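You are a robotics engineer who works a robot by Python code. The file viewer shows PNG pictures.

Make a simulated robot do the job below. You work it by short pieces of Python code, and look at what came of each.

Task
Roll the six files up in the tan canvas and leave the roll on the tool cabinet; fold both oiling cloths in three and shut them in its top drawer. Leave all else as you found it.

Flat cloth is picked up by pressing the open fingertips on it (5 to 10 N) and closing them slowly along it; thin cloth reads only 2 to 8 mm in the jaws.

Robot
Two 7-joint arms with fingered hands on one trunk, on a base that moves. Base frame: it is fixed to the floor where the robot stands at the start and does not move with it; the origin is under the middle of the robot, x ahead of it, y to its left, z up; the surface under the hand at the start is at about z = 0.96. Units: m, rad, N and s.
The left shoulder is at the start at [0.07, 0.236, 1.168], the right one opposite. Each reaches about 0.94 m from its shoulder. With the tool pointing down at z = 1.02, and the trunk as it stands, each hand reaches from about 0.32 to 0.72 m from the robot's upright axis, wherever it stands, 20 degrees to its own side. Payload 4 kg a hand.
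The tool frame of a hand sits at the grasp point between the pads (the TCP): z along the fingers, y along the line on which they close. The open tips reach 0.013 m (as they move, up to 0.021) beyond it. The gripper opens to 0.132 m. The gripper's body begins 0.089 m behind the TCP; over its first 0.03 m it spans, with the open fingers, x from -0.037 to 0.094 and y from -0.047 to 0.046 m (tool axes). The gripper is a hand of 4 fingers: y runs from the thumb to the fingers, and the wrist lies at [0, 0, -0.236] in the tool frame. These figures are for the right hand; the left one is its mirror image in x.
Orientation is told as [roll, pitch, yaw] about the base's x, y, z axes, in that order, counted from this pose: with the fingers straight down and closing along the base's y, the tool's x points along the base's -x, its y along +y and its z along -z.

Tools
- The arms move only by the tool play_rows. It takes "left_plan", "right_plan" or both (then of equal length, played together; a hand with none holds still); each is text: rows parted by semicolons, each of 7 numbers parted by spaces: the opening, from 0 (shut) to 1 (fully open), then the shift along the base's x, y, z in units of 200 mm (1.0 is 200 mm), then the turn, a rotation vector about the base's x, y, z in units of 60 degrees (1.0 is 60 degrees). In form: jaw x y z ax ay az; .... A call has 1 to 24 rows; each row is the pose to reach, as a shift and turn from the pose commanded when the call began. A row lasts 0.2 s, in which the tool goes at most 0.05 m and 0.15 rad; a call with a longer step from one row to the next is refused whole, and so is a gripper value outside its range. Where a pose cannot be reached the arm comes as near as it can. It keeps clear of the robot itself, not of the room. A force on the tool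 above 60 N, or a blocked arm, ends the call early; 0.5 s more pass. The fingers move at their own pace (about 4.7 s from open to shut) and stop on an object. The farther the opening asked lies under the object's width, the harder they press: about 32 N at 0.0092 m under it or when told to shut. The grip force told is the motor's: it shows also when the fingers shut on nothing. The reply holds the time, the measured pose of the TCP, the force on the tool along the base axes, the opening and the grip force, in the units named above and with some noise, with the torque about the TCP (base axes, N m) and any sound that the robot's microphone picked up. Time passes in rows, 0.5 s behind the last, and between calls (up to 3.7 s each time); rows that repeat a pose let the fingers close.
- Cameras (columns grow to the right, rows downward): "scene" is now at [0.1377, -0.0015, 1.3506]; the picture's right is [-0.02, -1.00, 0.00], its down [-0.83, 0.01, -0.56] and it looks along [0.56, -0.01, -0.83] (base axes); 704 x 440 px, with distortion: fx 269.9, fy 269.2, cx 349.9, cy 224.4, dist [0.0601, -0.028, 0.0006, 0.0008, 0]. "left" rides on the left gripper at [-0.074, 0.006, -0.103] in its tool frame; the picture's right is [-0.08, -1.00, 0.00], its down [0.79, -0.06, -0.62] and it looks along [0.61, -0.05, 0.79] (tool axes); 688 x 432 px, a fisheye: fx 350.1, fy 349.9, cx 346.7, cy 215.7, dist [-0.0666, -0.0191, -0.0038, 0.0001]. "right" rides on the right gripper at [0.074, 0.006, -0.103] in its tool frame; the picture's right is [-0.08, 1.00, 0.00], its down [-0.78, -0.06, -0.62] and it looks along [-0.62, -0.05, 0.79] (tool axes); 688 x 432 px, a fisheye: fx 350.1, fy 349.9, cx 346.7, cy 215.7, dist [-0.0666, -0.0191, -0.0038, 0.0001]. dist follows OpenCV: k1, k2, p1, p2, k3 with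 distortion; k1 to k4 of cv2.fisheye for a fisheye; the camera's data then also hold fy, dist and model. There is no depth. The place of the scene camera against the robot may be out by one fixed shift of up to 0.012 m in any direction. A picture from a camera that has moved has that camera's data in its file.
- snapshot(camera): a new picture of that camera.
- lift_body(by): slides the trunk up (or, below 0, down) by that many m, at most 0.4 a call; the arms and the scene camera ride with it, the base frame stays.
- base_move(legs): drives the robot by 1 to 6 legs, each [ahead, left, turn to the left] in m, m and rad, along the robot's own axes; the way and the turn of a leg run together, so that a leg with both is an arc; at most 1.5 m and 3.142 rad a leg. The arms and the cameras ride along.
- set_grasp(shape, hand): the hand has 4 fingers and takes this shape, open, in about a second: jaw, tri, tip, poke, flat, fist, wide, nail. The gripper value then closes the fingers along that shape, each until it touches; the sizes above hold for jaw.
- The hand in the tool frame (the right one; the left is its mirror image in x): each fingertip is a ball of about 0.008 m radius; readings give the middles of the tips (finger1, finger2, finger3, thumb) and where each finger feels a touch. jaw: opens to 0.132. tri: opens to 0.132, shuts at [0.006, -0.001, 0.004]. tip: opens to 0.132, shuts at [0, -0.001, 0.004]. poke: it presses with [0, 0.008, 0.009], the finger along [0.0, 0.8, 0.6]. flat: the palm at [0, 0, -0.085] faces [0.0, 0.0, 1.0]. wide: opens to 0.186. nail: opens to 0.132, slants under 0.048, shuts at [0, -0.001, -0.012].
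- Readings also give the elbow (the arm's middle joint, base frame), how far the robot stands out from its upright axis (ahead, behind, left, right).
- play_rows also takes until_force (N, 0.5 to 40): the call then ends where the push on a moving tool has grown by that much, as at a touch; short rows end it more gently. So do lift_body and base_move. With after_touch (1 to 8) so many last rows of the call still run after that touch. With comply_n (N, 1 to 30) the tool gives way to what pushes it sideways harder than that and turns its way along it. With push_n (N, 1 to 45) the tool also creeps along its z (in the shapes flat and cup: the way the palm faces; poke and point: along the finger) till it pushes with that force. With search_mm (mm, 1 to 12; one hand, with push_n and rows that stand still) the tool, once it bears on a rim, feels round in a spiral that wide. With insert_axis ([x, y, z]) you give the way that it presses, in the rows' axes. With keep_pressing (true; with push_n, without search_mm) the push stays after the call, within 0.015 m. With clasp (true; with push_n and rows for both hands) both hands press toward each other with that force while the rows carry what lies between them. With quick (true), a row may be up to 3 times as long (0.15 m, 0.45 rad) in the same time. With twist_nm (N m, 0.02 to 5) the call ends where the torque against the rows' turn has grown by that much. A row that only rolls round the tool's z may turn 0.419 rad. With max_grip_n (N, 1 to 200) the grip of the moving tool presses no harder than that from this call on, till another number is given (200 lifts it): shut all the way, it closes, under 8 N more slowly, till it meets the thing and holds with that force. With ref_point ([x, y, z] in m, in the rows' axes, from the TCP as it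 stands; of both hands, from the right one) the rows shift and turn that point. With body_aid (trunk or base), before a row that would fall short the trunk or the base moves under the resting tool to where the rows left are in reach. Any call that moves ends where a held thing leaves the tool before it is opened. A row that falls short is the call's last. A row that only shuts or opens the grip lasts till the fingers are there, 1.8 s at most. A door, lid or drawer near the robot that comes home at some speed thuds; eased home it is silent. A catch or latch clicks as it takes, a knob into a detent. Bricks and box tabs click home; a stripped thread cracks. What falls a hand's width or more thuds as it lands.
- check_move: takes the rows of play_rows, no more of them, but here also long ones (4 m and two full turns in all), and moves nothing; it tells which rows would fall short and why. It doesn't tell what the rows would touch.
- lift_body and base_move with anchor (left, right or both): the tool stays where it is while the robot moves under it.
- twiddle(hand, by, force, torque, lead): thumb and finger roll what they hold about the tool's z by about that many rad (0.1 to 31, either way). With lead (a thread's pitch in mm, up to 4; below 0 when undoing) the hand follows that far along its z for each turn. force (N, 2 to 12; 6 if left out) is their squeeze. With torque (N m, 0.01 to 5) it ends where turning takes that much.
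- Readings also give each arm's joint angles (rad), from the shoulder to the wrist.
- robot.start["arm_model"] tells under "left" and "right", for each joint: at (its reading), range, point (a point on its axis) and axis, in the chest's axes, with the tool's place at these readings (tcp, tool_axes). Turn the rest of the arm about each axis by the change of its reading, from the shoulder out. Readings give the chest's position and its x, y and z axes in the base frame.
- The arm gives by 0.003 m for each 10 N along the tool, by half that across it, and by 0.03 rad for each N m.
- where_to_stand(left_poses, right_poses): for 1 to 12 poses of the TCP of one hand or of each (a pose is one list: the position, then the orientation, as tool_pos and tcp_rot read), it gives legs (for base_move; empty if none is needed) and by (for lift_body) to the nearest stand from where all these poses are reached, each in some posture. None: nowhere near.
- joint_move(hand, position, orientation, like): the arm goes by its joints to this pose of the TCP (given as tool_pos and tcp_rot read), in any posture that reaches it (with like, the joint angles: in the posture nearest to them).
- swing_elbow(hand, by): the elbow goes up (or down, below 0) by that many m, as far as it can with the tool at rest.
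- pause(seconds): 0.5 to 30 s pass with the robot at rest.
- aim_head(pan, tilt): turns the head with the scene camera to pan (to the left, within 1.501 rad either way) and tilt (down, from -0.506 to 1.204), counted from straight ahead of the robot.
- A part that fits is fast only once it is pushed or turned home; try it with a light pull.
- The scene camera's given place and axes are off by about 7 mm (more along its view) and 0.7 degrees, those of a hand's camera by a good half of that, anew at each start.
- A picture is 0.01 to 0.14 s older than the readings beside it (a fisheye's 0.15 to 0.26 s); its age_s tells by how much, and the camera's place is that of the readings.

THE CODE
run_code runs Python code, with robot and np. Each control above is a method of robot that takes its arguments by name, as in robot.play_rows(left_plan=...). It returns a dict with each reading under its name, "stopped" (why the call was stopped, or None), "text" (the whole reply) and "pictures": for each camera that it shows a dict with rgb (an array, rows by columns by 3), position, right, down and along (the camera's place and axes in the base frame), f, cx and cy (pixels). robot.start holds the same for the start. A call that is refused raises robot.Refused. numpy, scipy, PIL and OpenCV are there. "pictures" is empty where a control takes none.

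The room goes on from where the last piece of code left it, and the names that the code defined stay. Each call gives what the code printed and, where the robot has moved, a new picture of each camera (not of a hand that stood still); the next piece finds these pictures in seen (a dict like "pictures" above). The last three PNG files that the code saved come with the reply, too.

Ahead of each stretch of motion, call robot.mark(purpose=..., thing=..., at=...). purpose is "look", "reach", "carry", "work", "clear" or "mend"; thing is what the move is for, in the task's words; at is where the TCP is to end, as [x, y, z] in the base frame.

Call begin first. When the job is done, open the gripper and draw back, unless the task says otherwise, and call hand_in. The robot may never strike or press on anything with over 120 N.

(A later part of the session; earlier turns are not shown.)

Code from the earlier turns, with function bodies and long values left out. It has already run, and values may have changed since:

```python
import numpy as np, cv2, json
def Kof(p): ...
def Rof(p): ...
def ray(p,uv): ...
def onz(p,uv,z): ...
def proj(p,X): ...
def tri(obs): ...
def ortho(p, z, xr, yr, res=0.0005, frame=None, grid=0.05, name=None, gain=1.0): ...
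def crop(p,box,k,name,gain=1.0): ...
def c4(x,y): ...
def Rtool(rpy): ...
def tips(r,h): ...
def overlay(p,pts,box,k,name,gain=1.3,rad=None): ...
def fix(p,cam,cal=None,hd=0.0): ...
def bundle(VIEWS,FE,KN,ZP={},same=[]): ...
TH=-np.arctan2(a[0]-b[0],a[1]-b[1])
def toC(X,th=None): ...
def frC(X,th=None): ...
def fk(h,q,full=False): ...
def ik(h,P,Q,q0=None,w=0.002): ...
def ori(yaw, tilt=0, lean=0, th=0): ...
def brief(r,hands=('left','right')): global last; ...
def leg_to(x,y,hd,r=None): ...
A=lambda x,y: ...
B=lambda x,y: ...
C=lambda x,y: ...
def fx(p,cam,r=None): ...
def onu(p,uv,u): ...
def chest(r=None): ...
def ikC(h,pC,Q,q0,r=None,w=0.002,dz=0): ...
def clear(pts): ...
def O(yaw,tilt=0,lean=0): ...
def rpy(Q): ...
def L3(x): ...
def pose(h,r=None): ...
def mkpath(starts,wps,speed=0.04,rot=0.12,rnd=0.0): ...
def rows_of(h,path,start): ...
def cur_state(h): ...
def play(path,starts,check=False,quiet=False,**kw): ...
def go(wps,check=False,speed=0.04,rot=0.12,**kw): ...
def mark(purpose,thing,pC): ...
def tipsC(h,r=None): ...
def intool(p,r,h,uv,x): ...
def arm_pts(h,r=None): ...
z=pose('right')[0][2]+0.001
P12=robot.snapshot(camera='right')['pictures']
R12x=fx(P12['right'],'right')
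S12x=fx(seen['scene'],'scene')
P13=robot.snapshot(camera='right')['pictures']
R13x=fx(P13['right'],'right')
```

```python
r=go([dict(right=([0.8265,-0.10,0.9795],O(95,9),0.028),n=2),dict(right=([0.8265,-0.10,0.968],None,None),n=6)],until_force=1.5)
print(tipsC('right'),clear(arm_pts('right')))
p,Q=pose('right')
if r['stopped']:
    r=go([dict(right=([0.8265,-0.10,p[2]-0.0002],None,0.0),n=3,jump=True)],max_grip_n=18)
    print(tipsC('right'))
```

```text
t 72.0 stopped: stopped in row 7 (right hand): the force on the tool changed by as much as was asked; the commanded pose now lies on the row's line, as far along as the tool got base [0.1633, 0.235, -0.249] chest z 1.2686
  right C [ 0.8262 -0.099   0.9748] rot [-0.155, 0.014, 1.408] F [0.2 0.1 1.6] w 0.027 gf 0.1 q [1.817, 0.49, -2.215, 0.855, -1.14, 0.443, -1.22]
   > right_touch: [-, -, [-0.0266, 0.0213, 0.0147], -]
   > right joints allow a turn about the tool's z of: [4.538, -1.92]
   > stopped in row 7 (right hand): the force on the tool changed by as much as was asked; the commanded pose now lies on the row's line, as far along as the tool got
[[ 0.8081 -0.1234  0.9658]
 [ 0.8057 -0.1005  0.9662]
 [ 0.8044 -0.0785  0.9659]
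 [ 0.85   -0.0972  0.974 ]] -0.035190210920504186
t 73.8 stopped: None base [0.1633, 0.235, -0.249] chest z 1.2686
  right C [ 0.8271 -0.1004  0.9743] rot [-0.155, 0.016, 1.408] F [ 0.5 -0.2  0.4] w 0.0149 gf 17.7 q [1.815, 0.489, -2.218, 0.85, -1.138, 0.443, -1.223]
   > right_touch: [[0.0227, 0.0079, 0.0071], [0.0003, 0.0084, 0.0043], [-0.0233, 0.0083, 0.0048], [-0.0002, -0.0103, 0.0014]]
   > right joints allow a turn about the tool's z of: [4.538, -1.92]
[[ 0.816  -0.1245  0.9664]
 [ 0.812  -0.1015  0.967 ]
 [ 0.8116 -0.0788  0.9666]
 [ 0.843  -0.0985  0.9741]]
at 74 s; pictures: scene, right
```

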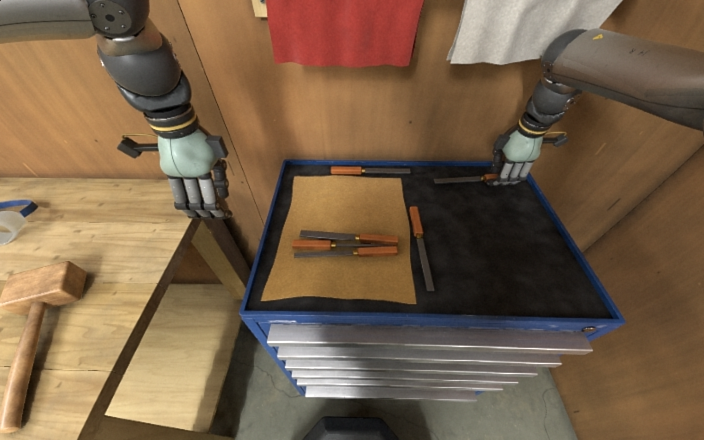

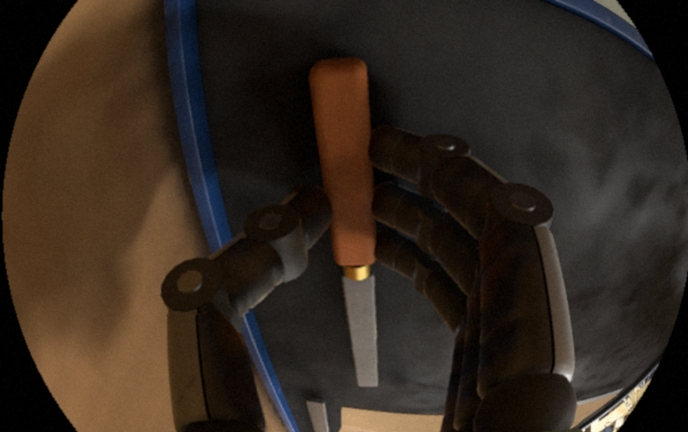

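```python
mark('carry','fourth file',[0.596,0.234,0.993])
r=go([dict(right=([0.820,-0.10,0.984],O(95,11),None),n=2),dict(right=([0.75,-0.09,0.992],O(93,11),None),n=3),dict(right=([0.70,-0.05,1.02],O(92,8),None)),dict(right=([0.605,0.20,1.03],O(90,3),None)),dict(right=([0.596,0.228,1.018],None,None)),dict(right=([0.595,0.234,1.003],None,None),n=2)])
P14=robot.snapshot(camera='left')['pictures']
crop(P14['left'],(220,200,440,432),4,'a.png',1.4)
```

```text
t 78.3 stopped: None base [0.1633, 0.235, -0.249] chest z 1.2695
  right C [0.5957 0.2339 1.0024] rot [-0.052, 0.0, 1.323] F [-0.1 -0.5 -0.4] w 0.0146 gf 17.7 q [2.021, 0.257, -1.99, 1.847, -1.168, 0.283, -0.005]
   > right_touch: [[0.023, 0.0079, 0.006], [-0.0003, 0.0086, 0.0053], [-0.0225, 0.0092, 0.0057], [0.0003, -0.0104, 0.0035]]
   > right joints allow a turn about the tool's z of: [2.967, -3.142]
at 78 s; pictures: scene, right, a.png
```

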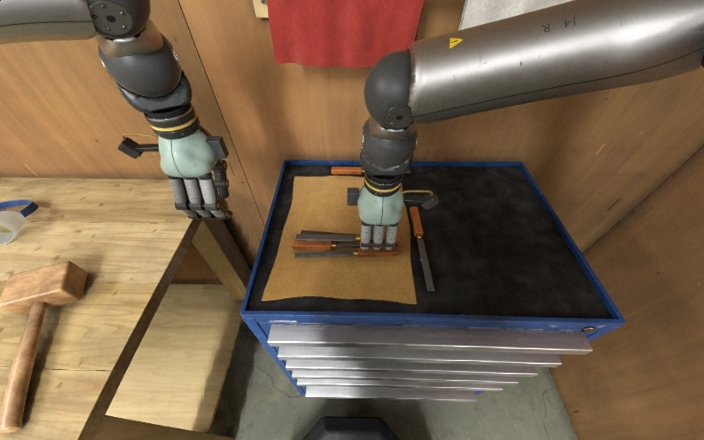

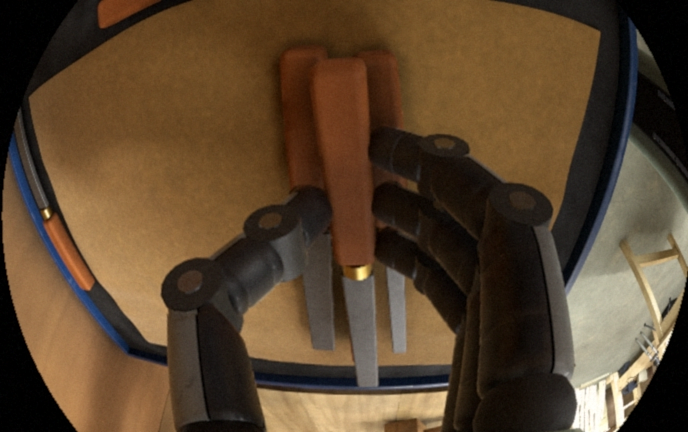

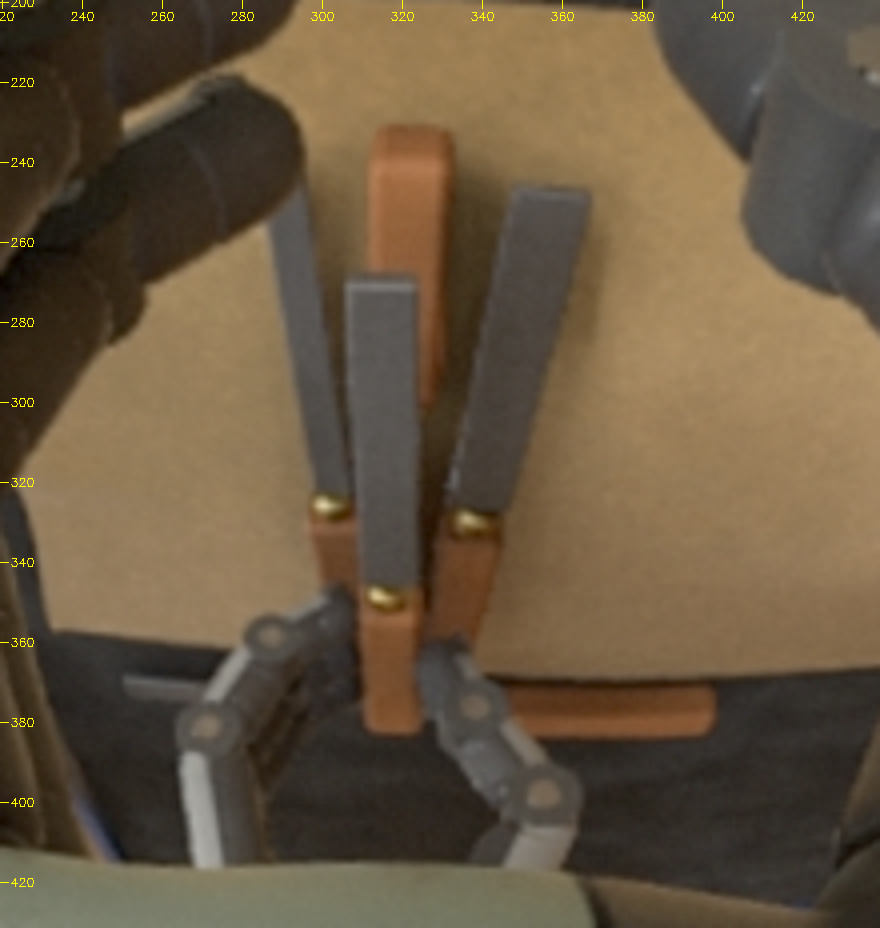

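```python
r=go([dict(right=([0.5965,0.234,0.995],O(89.2,2),None),n=2),dict(right=([0.5965,0.234,0.984],None,None),n=5)],until_force=1.5)
z=pose('right')[0][2]+0.0025
r=go([dict(right=([0.5965,0.234,z],None,0.024),n=2,jump=True)],quiet=True)
mark('clear','fourth file',[0.598,0.23,1.02])
r=go([dict(right=([0.598,0.232,1.02],O(85),0.028),n=2)],quiet=True)
mark('reach','fifth file',[0.662,0.130,0.975])
r=go([dict(right=([0.655,0.14,1.025],O(10),0.028)),dict(right=([0.662,0.130,1.005],O(0.8),None)),dict(right=([0.662,0.130,0.99],None,None),n=1)],rot=0.14)
P15=robot.snapshot(camera='right')['pictures']; R15x=fx(P15['right'],'right')
ortho(R15x,0.968,(0.58,0.90),(0.06,0.36),res=0.0003,frame=(0,0,TH),name='a.png',gain=1.5,grid=0.02);
crop(robot.snapshot(camera='left')['pictures']['left'],(220,200,440,432),4,'b.png',1.4)
```

```text
t 80.0 stopped: stopped in row 6 (right hand): the force on the tool changed by as much as was asked; the commanded pose now lies on the row's line, as far along as the tool got base [0.1633, 0.235, -0.249] chest z 1.2695
  right C [0.5973 0.233  0.9909] rot [-0.037, 0.004, 1.305] F [-0.2 -0.   0.6] w 0.0146 gf 17.9 q [1.995, 0.248, -2.0, 1.822, -1.166, 0.281, -0.005]
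   > right_touch: [[0.0224, 0.0074, 0.0059], [-0.0001, 0.0096, 0.0052], [-0.0226, 0.0089, 0.005], [-0.0005, -0.0099, 0.0031]]
   > right joints allow a turn about the tool's z of: [2.967, -3.142]
   > stopped in row 6 (right hand): the force on the tool changed by as much as was asked; the commanded pose now lies on the row's line, as far along as the tool got
t 84.9 stopped: None base [0.1633, 0.235, -0.249] chest z 1.2695
  right C [0.6614 0.1296 0.989 ] rot [-0.005, 0.0, -0.231] F [ 0.1 -0.4  0.5] w 0.0285 gf 0.1 q [1.958, 0.428, -2.053, 1.646, -1.234, 0.323, 1.169]
   > right joints allow a turn about the tool's z of: [1.92, -4.363]
at 85 s; pictures: scene, right, a.png, b.png
```

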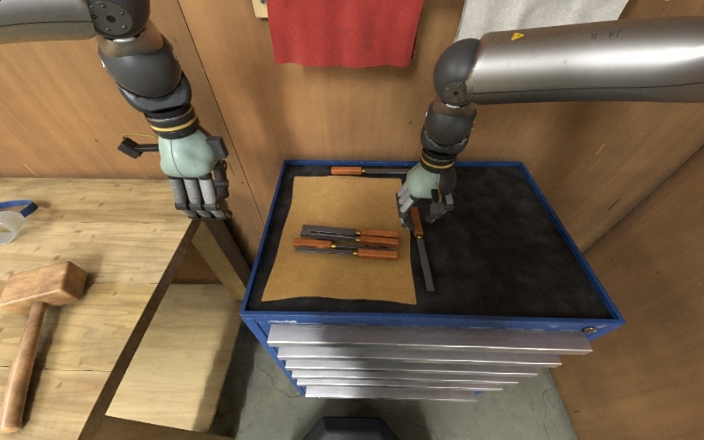

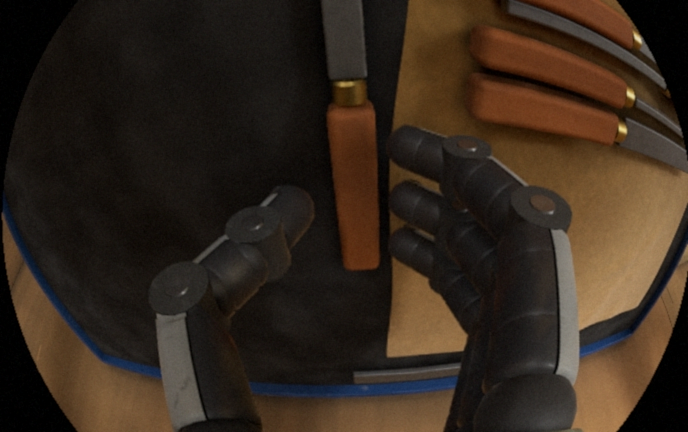

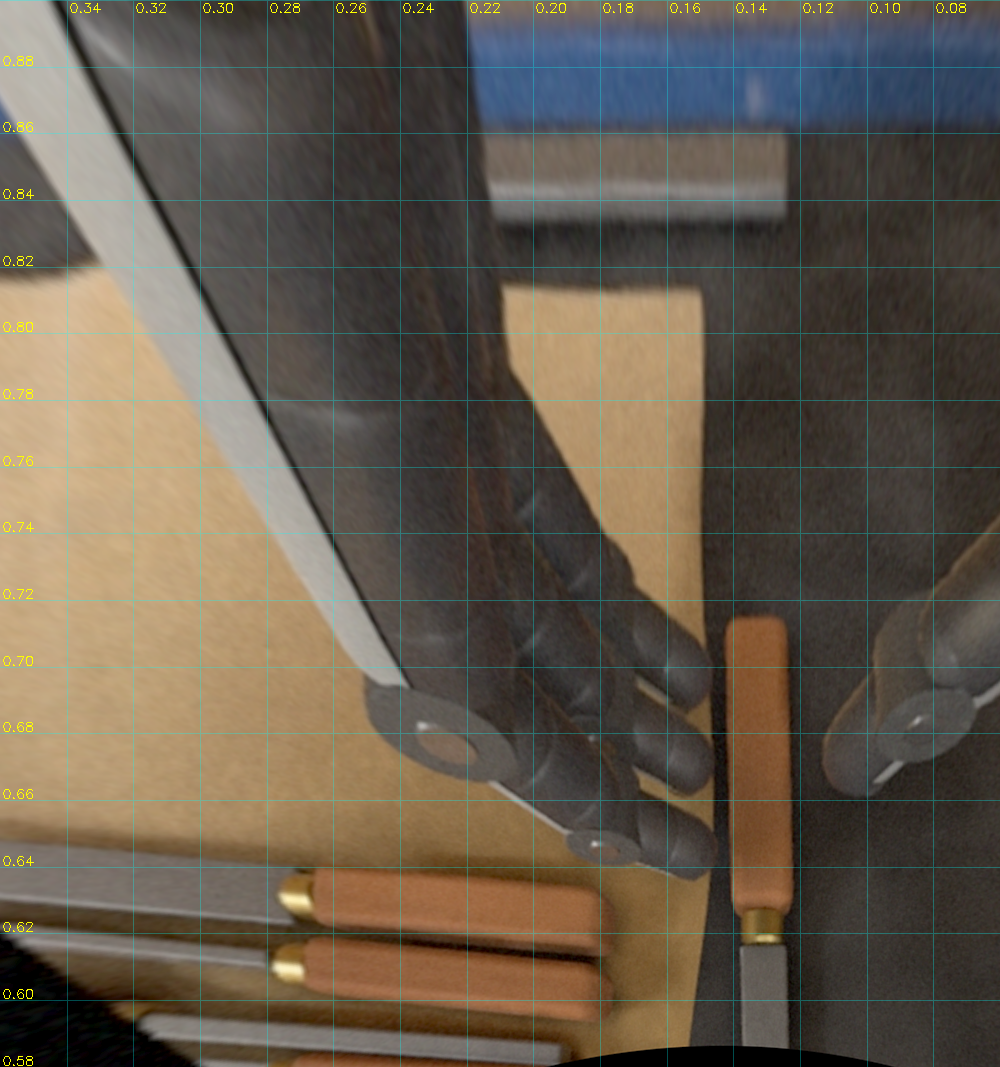

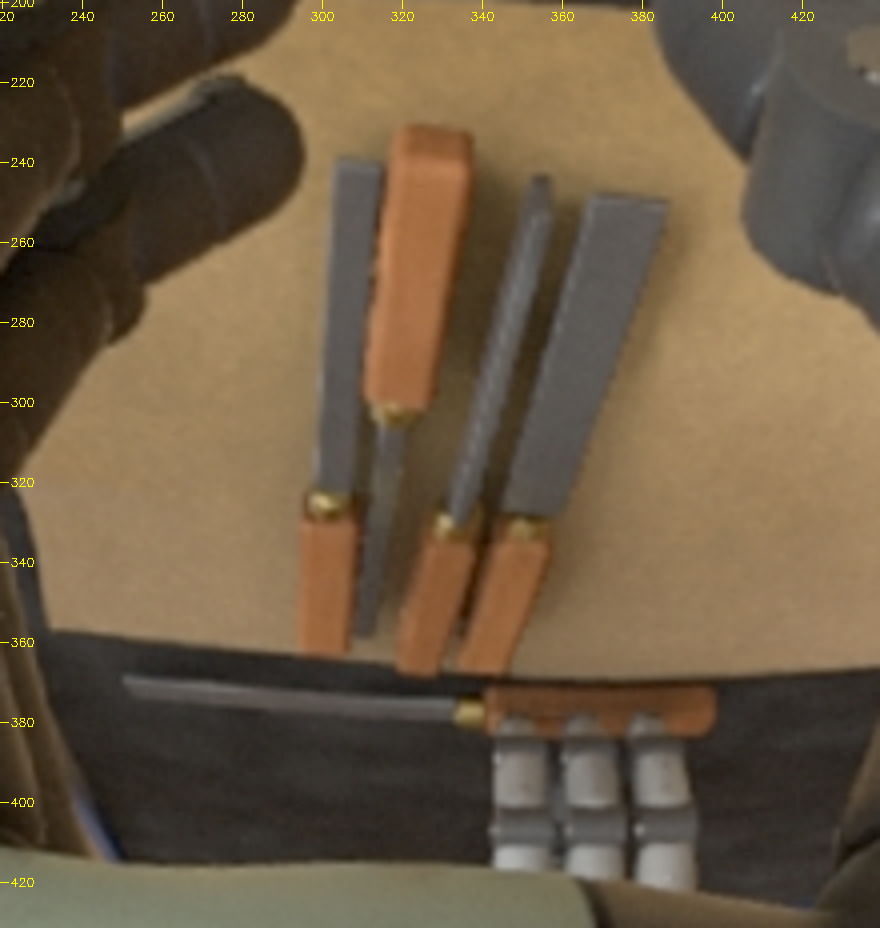

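```python
r=go([dict(right=([0.662,0.1312,0.9742],O(1.0),0.026),n=2),dict(right=(None,None,0.0),n=3,jump=True)],max_grip_n=18)
if 0.012<r['right_grip_width']<0.025:
    mark('carry','fifth file',[0.607,0.36,0.99])
    r=go([dict(right=([0.662,0.130,0.995],None,None),n=2),dict(right=([0.66,0.14,1.022],O(10),None)),dict(right=([0.615,0.33,1.025],O(82),None)),dict(right=([0.608,0.355,1.012],O(89),None)),dict(right=([0.607,0.36,0.998],None,None),n=2)],rot=0.14)
    crop(robot.snapshot(camera='left')['pictures']['left'],(220,200,440,432),4,'b.png',1.4)
    P16=robot.snapshot(camera='right')['pictures']; R16x=fx(P16['right'],'right')
    ortho(R16x,0.970,(0.52,0.70),(0.22,0.48),res=0.0003,frame=(0,0,TH),name='a.png',gain=1.5,grid=0.02);
```

```text
t 87.2 stopped: None base [0.1633, 0.235, -0.249] chest z 1.2695
  right C [0.6617 0.1314 0.9739] rot [-0.005, 0.0, -0.229] F [ 0.3 -0.2  0.3] w 0.0146 gf 18.1 q [1.93, 0.422, -2.058, 1.639, -1.218, 0.297, 1.171]
   > left_mean force: [-0.08, -0.06, 0.04]
   > right_mean force: [0.22, -0.48, 0.28]
   > right_touch: [[0.0234, 0.009, 0.0047], [-0.0006, 0.0091, 0.0046], [-0.0227, 0.0096, 0.0045], [0.0001, -0.0085, 0.003]]
   > right joints allow a turn about the tool's z of: [1.92, -4.363]
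t 90.9 stopped: None base [0.1633, 0.235, -0.249] chest z 1.2694
  right C [0.6069 0.3611 0.998 ] rot [-0.003, -0.003, 1.307] F [ 0.1 -0.6 -0.5] w 0.0146 gf 17.4 q [2.047, -0.133, -2.077, 1.48, -1.035, 0.513, 0.079]
   > right_touch: [[0.0223, 0.0089, 0.004], [-0.0004, 0.0091, 0.0044], [-0.0228, 0.01, 0.0048], [-0.0005, -0.0092, 0.0027]]
   > right joints allow a turn about the tool's z of: [3.142, -2.269]
at 91 s; pictures: scene, right, b.png, a.png
```

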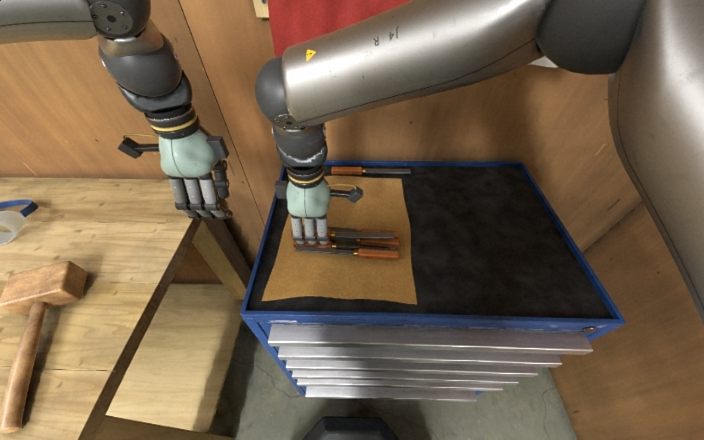

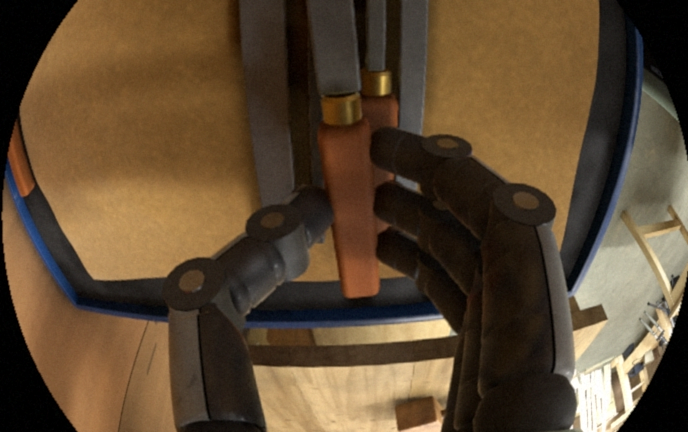

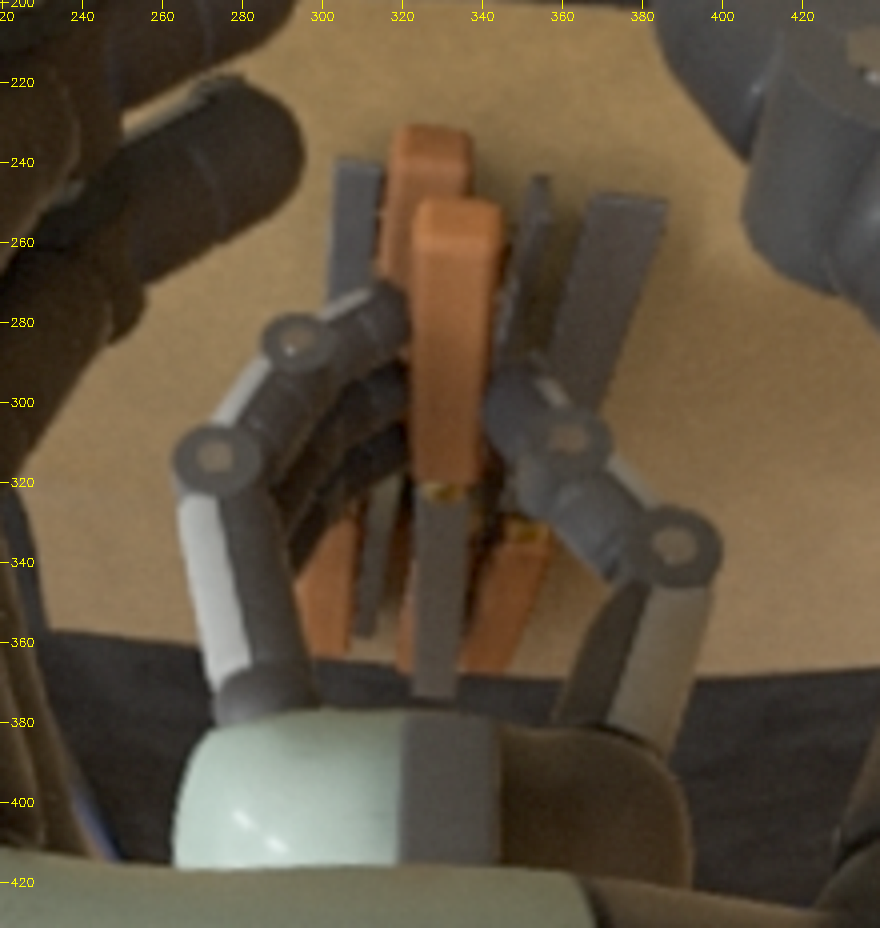

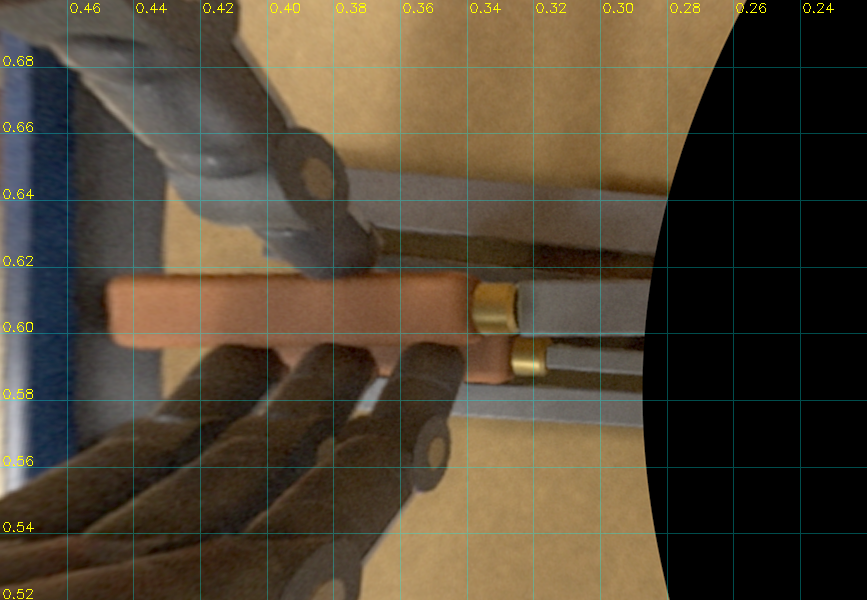

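```python
r=go([dict(right=([0.612,0.359,0.994],O(90.5),None),n=2),dict(right=([0.612,0.359,0.982],None,None),n=5)],until_force=1.5)
z=pose('right')[0][2]+0.002
r=go([dict(right=([0.612,0.359,z],None,0.021),n=2,jump=True)],quiet=True)
mark('clear','fifth file',[0.56,0.08,1.05])
r=go([dict(right=([0.612,0.357,1.02],None,0.026),n=2)],quiet=True)
for tilt in (13,15,17):
    q,e,er,pts=ikC('left',[0.852,0.292,0.976],O(270,tilt),np.array([1.85,-0.13,-2.35,0.87,-0.89,0.4,2.7])); print(tilt,q,e,er,pts[4],clear(pts))
mark('reach','sixth file',[0.852,0.292,0.976])
wp=[dict(right=([0.60,0.32,1.04],O(82),0.03),left=([0.61,0.53,1.08],O(106),None)),
    dict(right=([0.55,0.10,1.05],O(20),0.05),left=([0.66,0.46,1.05],O(200,4),0.03)),
    dict(right=([0.54,0.08,1.05],O(0),0.05),left=([0.74,0.33,1.015],O(262,12),0.026)),
    dict(left=([0.80,0.295,1.0],O(269,16),0.026))]
r=go(wp,rot=0.145,check=True)
```

```text
t 92.4 stopped: stopped in row 5 (right hand): the force on the tool changed by as much as was asked; the commanded pose now lies on the row's line, as far along as the tool got base [0.1633, 0.235, -0.249] chest z 1.2694
  right C [0.6119 0.3599 0.9912] rot [-0.002, -0.004, 1.33] F [ 0.1 -0.6  2.7] w 0.0139 gf 18.0 q [2.035, -0.138, -2.094, 1.461, -1.023, 0.513, 0.044]
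   > right_touch: [[0.0234, 0.0085, 0.0051], [0.0007, 0.0096, 0.0049], [-0.0235, 0.0095, 0.004], [0.0001, -0.0088, 0.0032]]
   > right joints allow a turn about the tool's z of: [3.142, -2.094]
   > stopped in row 5 (right hand): the force on the tool changed by as much as was asked; the commanded pose now lies on the row's line, as far along as the tool got
13 [ 1.7826 -0.247  -2.525   0.611  -0.8827  0.7178  2.702 ] 3.3284680789466855e-05 0.0002581504735941514 [0.74   0.2701 1.2533] -0.014361122306596634
15 [ 1.7984 -0.2062 -2.4378  0.6844 -0.913   0.6008  2.686 ] 1.843952898047072e-05 0.000145613570873518 [0.7356 0.2726 1.2564] -0.010445191166820682
17 [ 1.8148 -0.1684 -2.3827  0.7632 -0.9153  0.5041  2.6977] 8.29533606536231e-06 6.633859959198388e-05 [0.7301 0.2758 1.2576] -0.005054098648375208
24 rows; every row is in reach
left fingertips at the last pose, as now bent (base frame): [[0.865, 0.059, 1.002], [0.871, 0.081, 1.003], [0.877, 0.103, 1.003], [0.824, 0.094, 0.989]]
right fingertips at the last pose, as now bent (base frame): [[0.525, -0.03, 1.044], [0.548, -0.036, 1.044], [0.57, -0.041, 1.044], [0.537, -0.077, 1.045]]
at 94 s; pictures: scene, right
```

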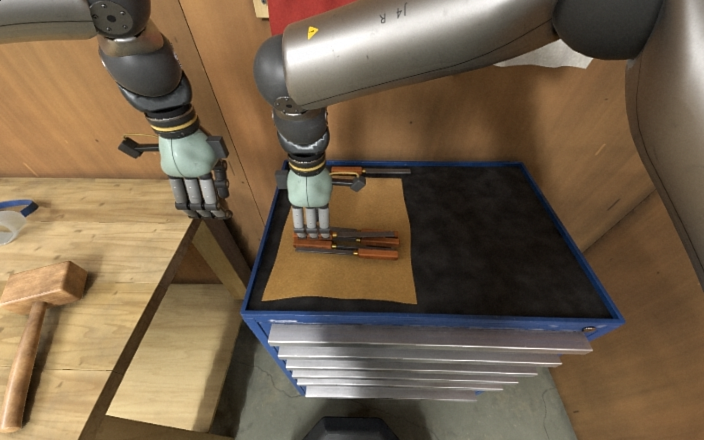

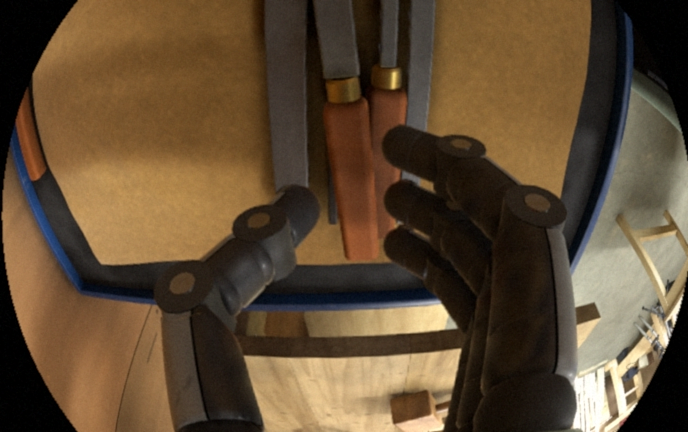

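```python
wp=[dict(right=([0.61,0.32,1.04],None,0.035),left=([0.61,0.53,1.08],O(106),None)),
    dict(right=([0.605,0.10,1.055],None,0.08),left=([0.66,0.46,1.05],O(200,4),0.03)),
    dict(right=([0.605,0.08,1.055],None,0.105),left=([0.74,0.33,1.015],O(262,12),0.026)),
    dict(left=([0.825,0.293,0.996],O(269,17),0.026))]
r=go(wp,rot=0.145)
P17=robot.snapshot(camera='left')['pictures']; L17x=fx(P17['left'],'left')
ortho(L17x,0.968,(0.76,0.92),(0.20,0.48),res=0.0003,frame=(0,0,TH),name='a.png',gain=1.5,grid=0.02);
print(tipsC('left'),clear(arm_pts('left')),arm_pts('left')[4])
```

```text
t 101.3 stopped: None base [0.1633, 0.235, -0.249] chest z 1.2684
  left C [0.8241 0.2909 0.9963] rot [0.304, 0.009, -1.839] F [0.2 0.  0.7] w 0.0285 gf 0.1 q [1.798, -0.007, -1.984, 0.941, -1.185, 0.171, 2.548]
  right C [0.6052 0.0798 1.053 ] rot [-0.002, -0.004, 1.33] F [ 0.4 -0.3  0.4] w 0.1048 gf 0.1 q [2.265, 0.576, -2.211, 1.939, -1.155, 0.447, -0.307]
   > left joints allow a turn about the tool's z of: [5.934, -0.698]
   > right joints allow a turn about the tool's z of: [3.316, -2.793]
[[0.8446 0.2684 0.9969]
 [0.8457 0.2906 0.9975]
 [0.8467 0.3128 0.9981]
 [0.8031 0.2918 0.9863]] -0.008891080928702715 [0.7157 0.2831 1.2953]
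at 102 s; pictures: scene, right, left, a.png
```

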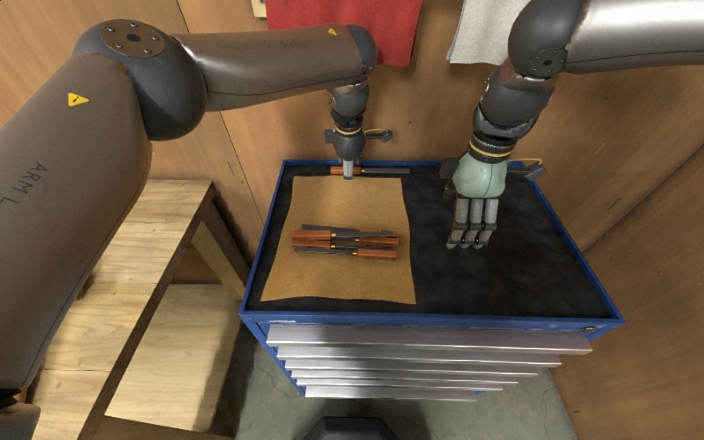

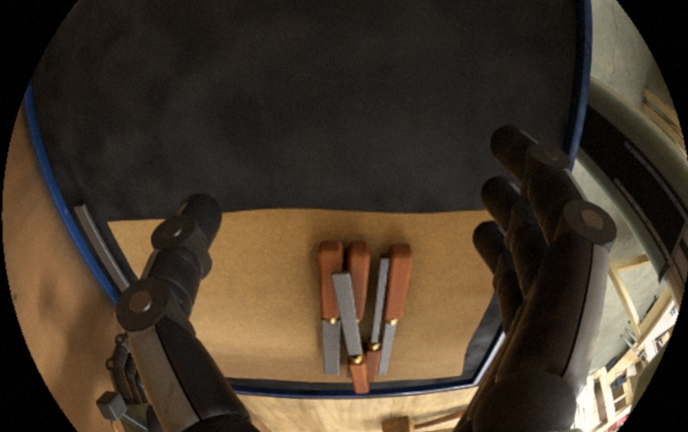

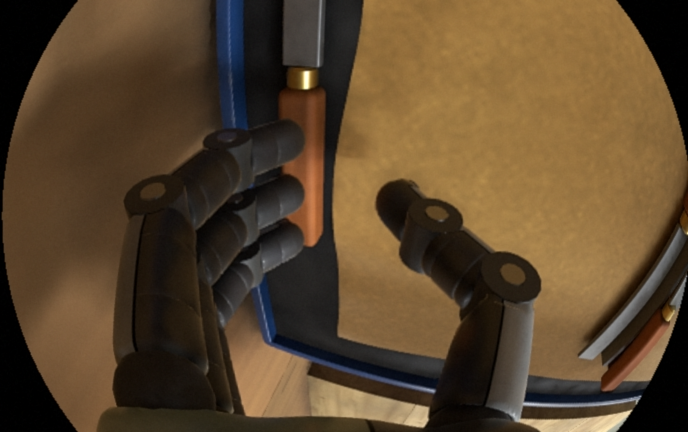

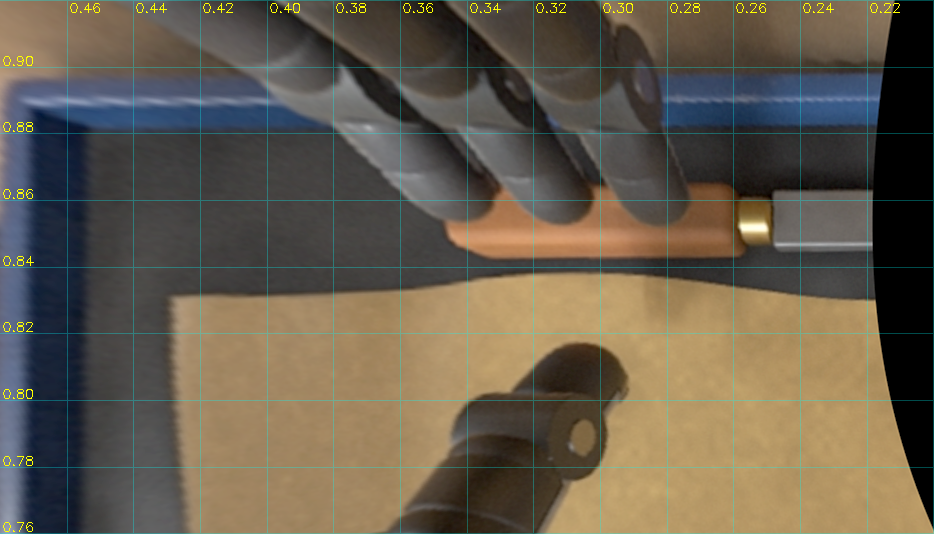

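```python
r=go([dict(left=([0.8535,0.292,0.992],O(270,14.5),0.026),n=3),dict(left=([0.8535,0.292,0.981],None,None),n=2)],quiet=True)
r=go([dict(left=([0.8535,0.292,0.968],None,None),n=7)],until_force=1.5)
print(tipsC('left'),clear(arm_pts('left')),arm_pts('left')[4])
```

```text
t 105.4 stopped: stopped in row 4 (left hand): the force on the tool changed by as much as was asked; the commanded pose now lies on the row's line, as far along as the tool got base [0.1633, 0.235, -0.249] chest z 1.2686
  left C [0.8528 0.2922 0.9777] rot [0.256, 0.002, -1.824] F [ 0.7 -0.   0.7] w 0.0285 gf 0.1 q [1.705, -0.194, -2.115, 0.503, -1.189, 0.382, 2.372]
   > left joints allow a turn about the tool's z of: [5.76, -0.873]
   > stopped in row 4 (left hand): the force on the tool changed by as much as was asked; the commanded pose now lies on the row's line, as far along as the tool got
[[0.8736 0.2701 0.9774]
 [0.8744 0.2923 0.9779]
 [0.8751 0.3145 0.9783]
 [0.8313 0.2927 0.9688]] -0.024978452175649382 [0.75   0.2719 1.2737]
at 106 s; pictures: scene, left
```

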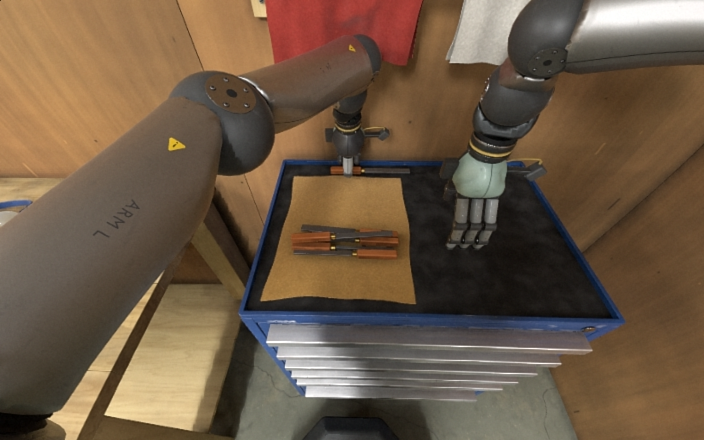

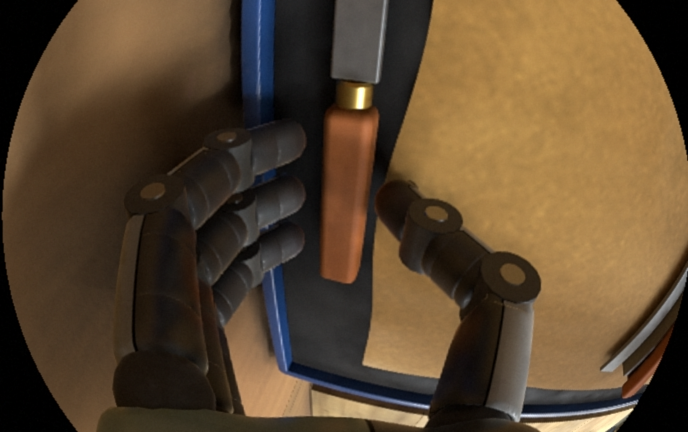

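```python
L18x=fx(seen['left'],'left')
print('ferrule',toC(tri([(L17x,(302,77.5)),(L18x,(354,95.5))])[0]))
r=go([dict(left=([0.8535,0.292,0.9755],O(270,13.5),0.0),n=2,jump=True),dict(left=(None,None,0.0),n=2,jump=True)],max_grip_n=18)
print(tipsC('left'))
```

```text
ferrule [0.856  0.2548 0.9626]
t 107.0 stopped: None base [0.1633, 0.235, -0.249] chest z 1.2686
  left C [0.853  0.2922 0.9761] rot [0.239, 0.004, -1.822] F [0.1 0.  1.2] w 0.0155 gf 17.4 q [1.686, -0.251, -2.203, 0.398, -1.187, 0.487, 2.353]
   > left_mean force: [0.03, -0.06, 1.53]
   > left_touch: [[-0.0227, 0.0082, 0.0041], [0.0006, 0.0088, 0.0052], [0.0223, 0.0087, 0.0056], [0.0004, -0.0097, 0.0048]]
   > right_mean force: [0.29, -0.34, 0.06]
   > left joints allow a turn about the tool's z of: [5.76, -0.698]
[[0.8674 0.2693 0.9752]
 [0.8675 0.2921 0.9748]
 [0.8681 0.315  0.9751]
 [0.8372 0.2922 0.9698]]
at 107 s; pictures: scene, left
```

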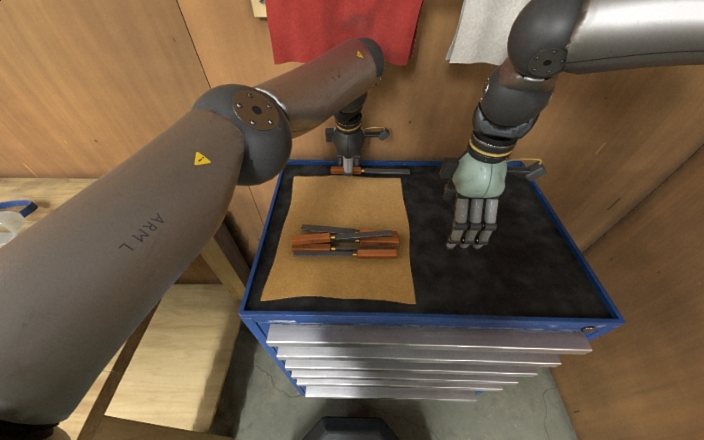

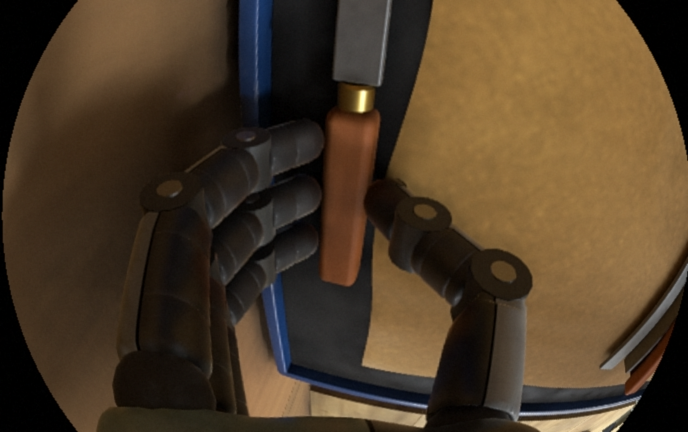

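```python
mark('carry','sixth file',[0.631,0.361,0.992])
r=go([dict(left=([0.851,0.292,0.986],O(270,16),None),n=2),dict(left=([0.78,0.30,0.995],O(270,15),None),n=3),dict(left=([0.70,0.335,1.022],O(270,9),None)),dict(left=([0.64,0.358,1.02],O(270,4),None)),dict(left=([0.632,0.361,1.002],O(270,3),None),n=2)])
P19=robot.snapshot(camera='left')['pictures']; L19x=fx(P19['left'],'left')
ortho(L19x,0.972,(0.52,0.70),(0.22,0.48),res=0.0003,frame=(0,0,TH),name='a.png',gain=1.5,grid=0.02);
crop(robot.snapshot(camera='right')['pictures']['right'],(250,200,470,432),4,'b.png',1.4)
```

```text
t 110.6 stopped: None base [0.1633, 0.235, -0.249] chest z 1.2684
  left C [0.6321 0.3597 1.002 ] rot [0.054, 0.004, -1.821] F [ 0.2 -0.1 -0.7] w 0.0152 gf 17.7 q [1.972, 0.37, -1.972, 1.772, -1.244, 0.258, 2.948]
   > left_touch: [[-0.0234, 0.0085, 0.0061], [-0.0009, 0.0087, 0.0064], [0.0229, 0.0085, 0.0051], [-0.0004, -0.0101, 0.0048]]
   > left joints allow a turn about the tool's z of: [6.109, 0.0]
at 111 s; pictures: scene, left, a.png, b.png
```

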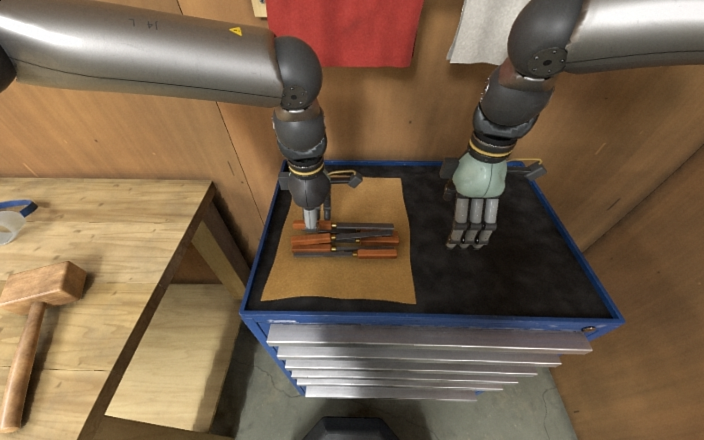

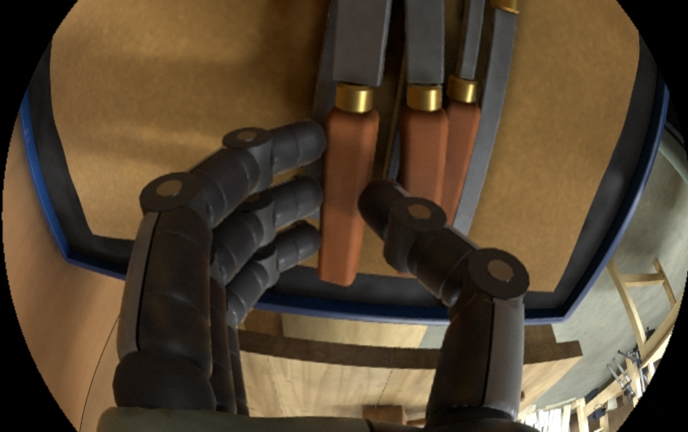

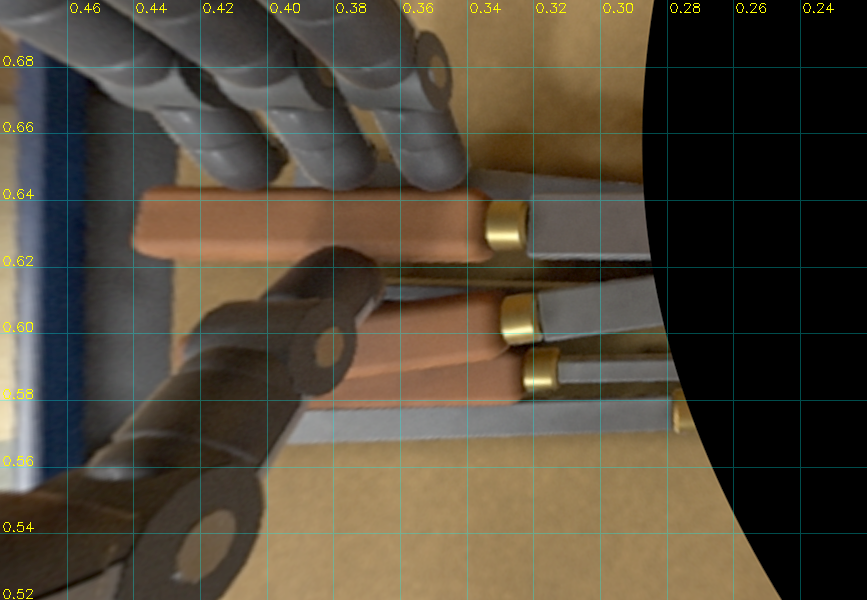

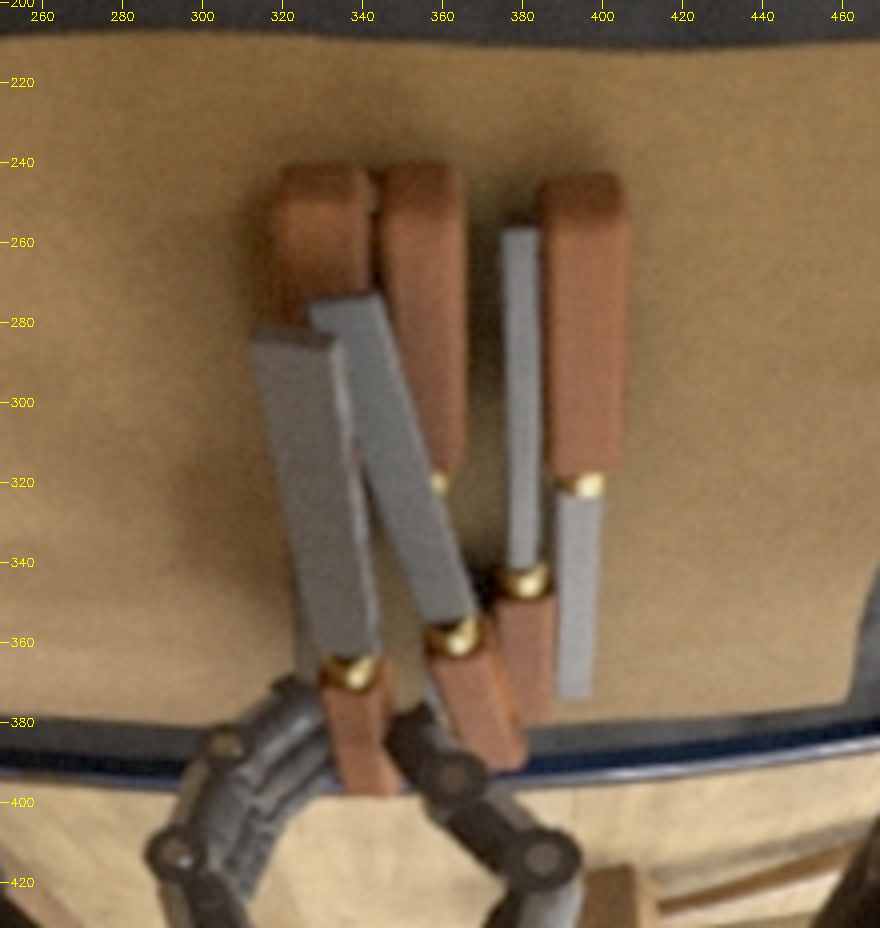

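```python
r=go([dict(left=([0.627,0.361,0.999],O(267.5,3),None),n=2),dict(left=([0.627,0.361,0.984],None,None),n=6)],until_force=1.5)
z=pose('left')[0][2]+0.002
r=go([dict(left=([0.627,0.361,z],None,0.022),n=2,jump=True)],quiet=True)
mark('reach','six files',[0.606,0.31,0.977])
r=go([dict(left=([0.627,0.36,1.018],None,0.028),n=2),dict(left=([0.606,0.315,1.02],O(268,0),0.095),n=11)])
P20=robot.snapshot(camera='left')['pictures']; L20x=fx(P20['left'],'left')
ortho(L20x,0.972,(0.52,0.70),(0.18,0.48),res=0.0003,frame=(0,0,TH),name='a.png',gain=1.5,grid=0.02);
crop(robot.snapshot(camera='right')['pictures']['right'],(250,200,470,432),4,'b.png',1.4)
```

```text
t 111.8 stopped: stopped in row 3 (left hand): the force on the tool changed by as much as was asked; the commanded pose now lies on the row's line, as far along as the tool got base [0.1633, 0.235, -0.249] chest z 1.2684
  left C [0.6277 0.3609 1.0005] rot [0.052, 0.005, -1.862] F [ 0.2 -0.1 -0.5] w 0.0152 gf 17.8 q [1.972, 0.375, -1.972, 1.787, -1.243, 0.255, 2.918]
   > left_touch: [[-0.023, 0.0093, 0.006], [-0.0001, 0.0097, 0.0058], [0.0237, 0.0087, 0.006], [-0.0004, -0.0095, 0.0053]]
   > left joints allow a turn about the tool's z of: [6.109, -0.175]
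   > stopped in row 3 (left hand): the force on the tool changed by as much as was asked; the commanded pose now lies on the row's line, as far along as the tool got
t 116.0 stopped: None base [0.1633, 0.235, -0.249] chest z 1.2684
  left C [0.6051 0.3145 1.0198] rot [0.006, -0.002, -1.861] F [0.1 0.1 0.1] w 0.0809 gf 0.0 q [1.974, 0.283, -1.895, 1.759, -1.292, 0.333, 2.991]
   > left joints allow a turn about the tool's z of: [6.283, 0.0]
at 116 s; pictures: scene, left, a.png, b.png
```

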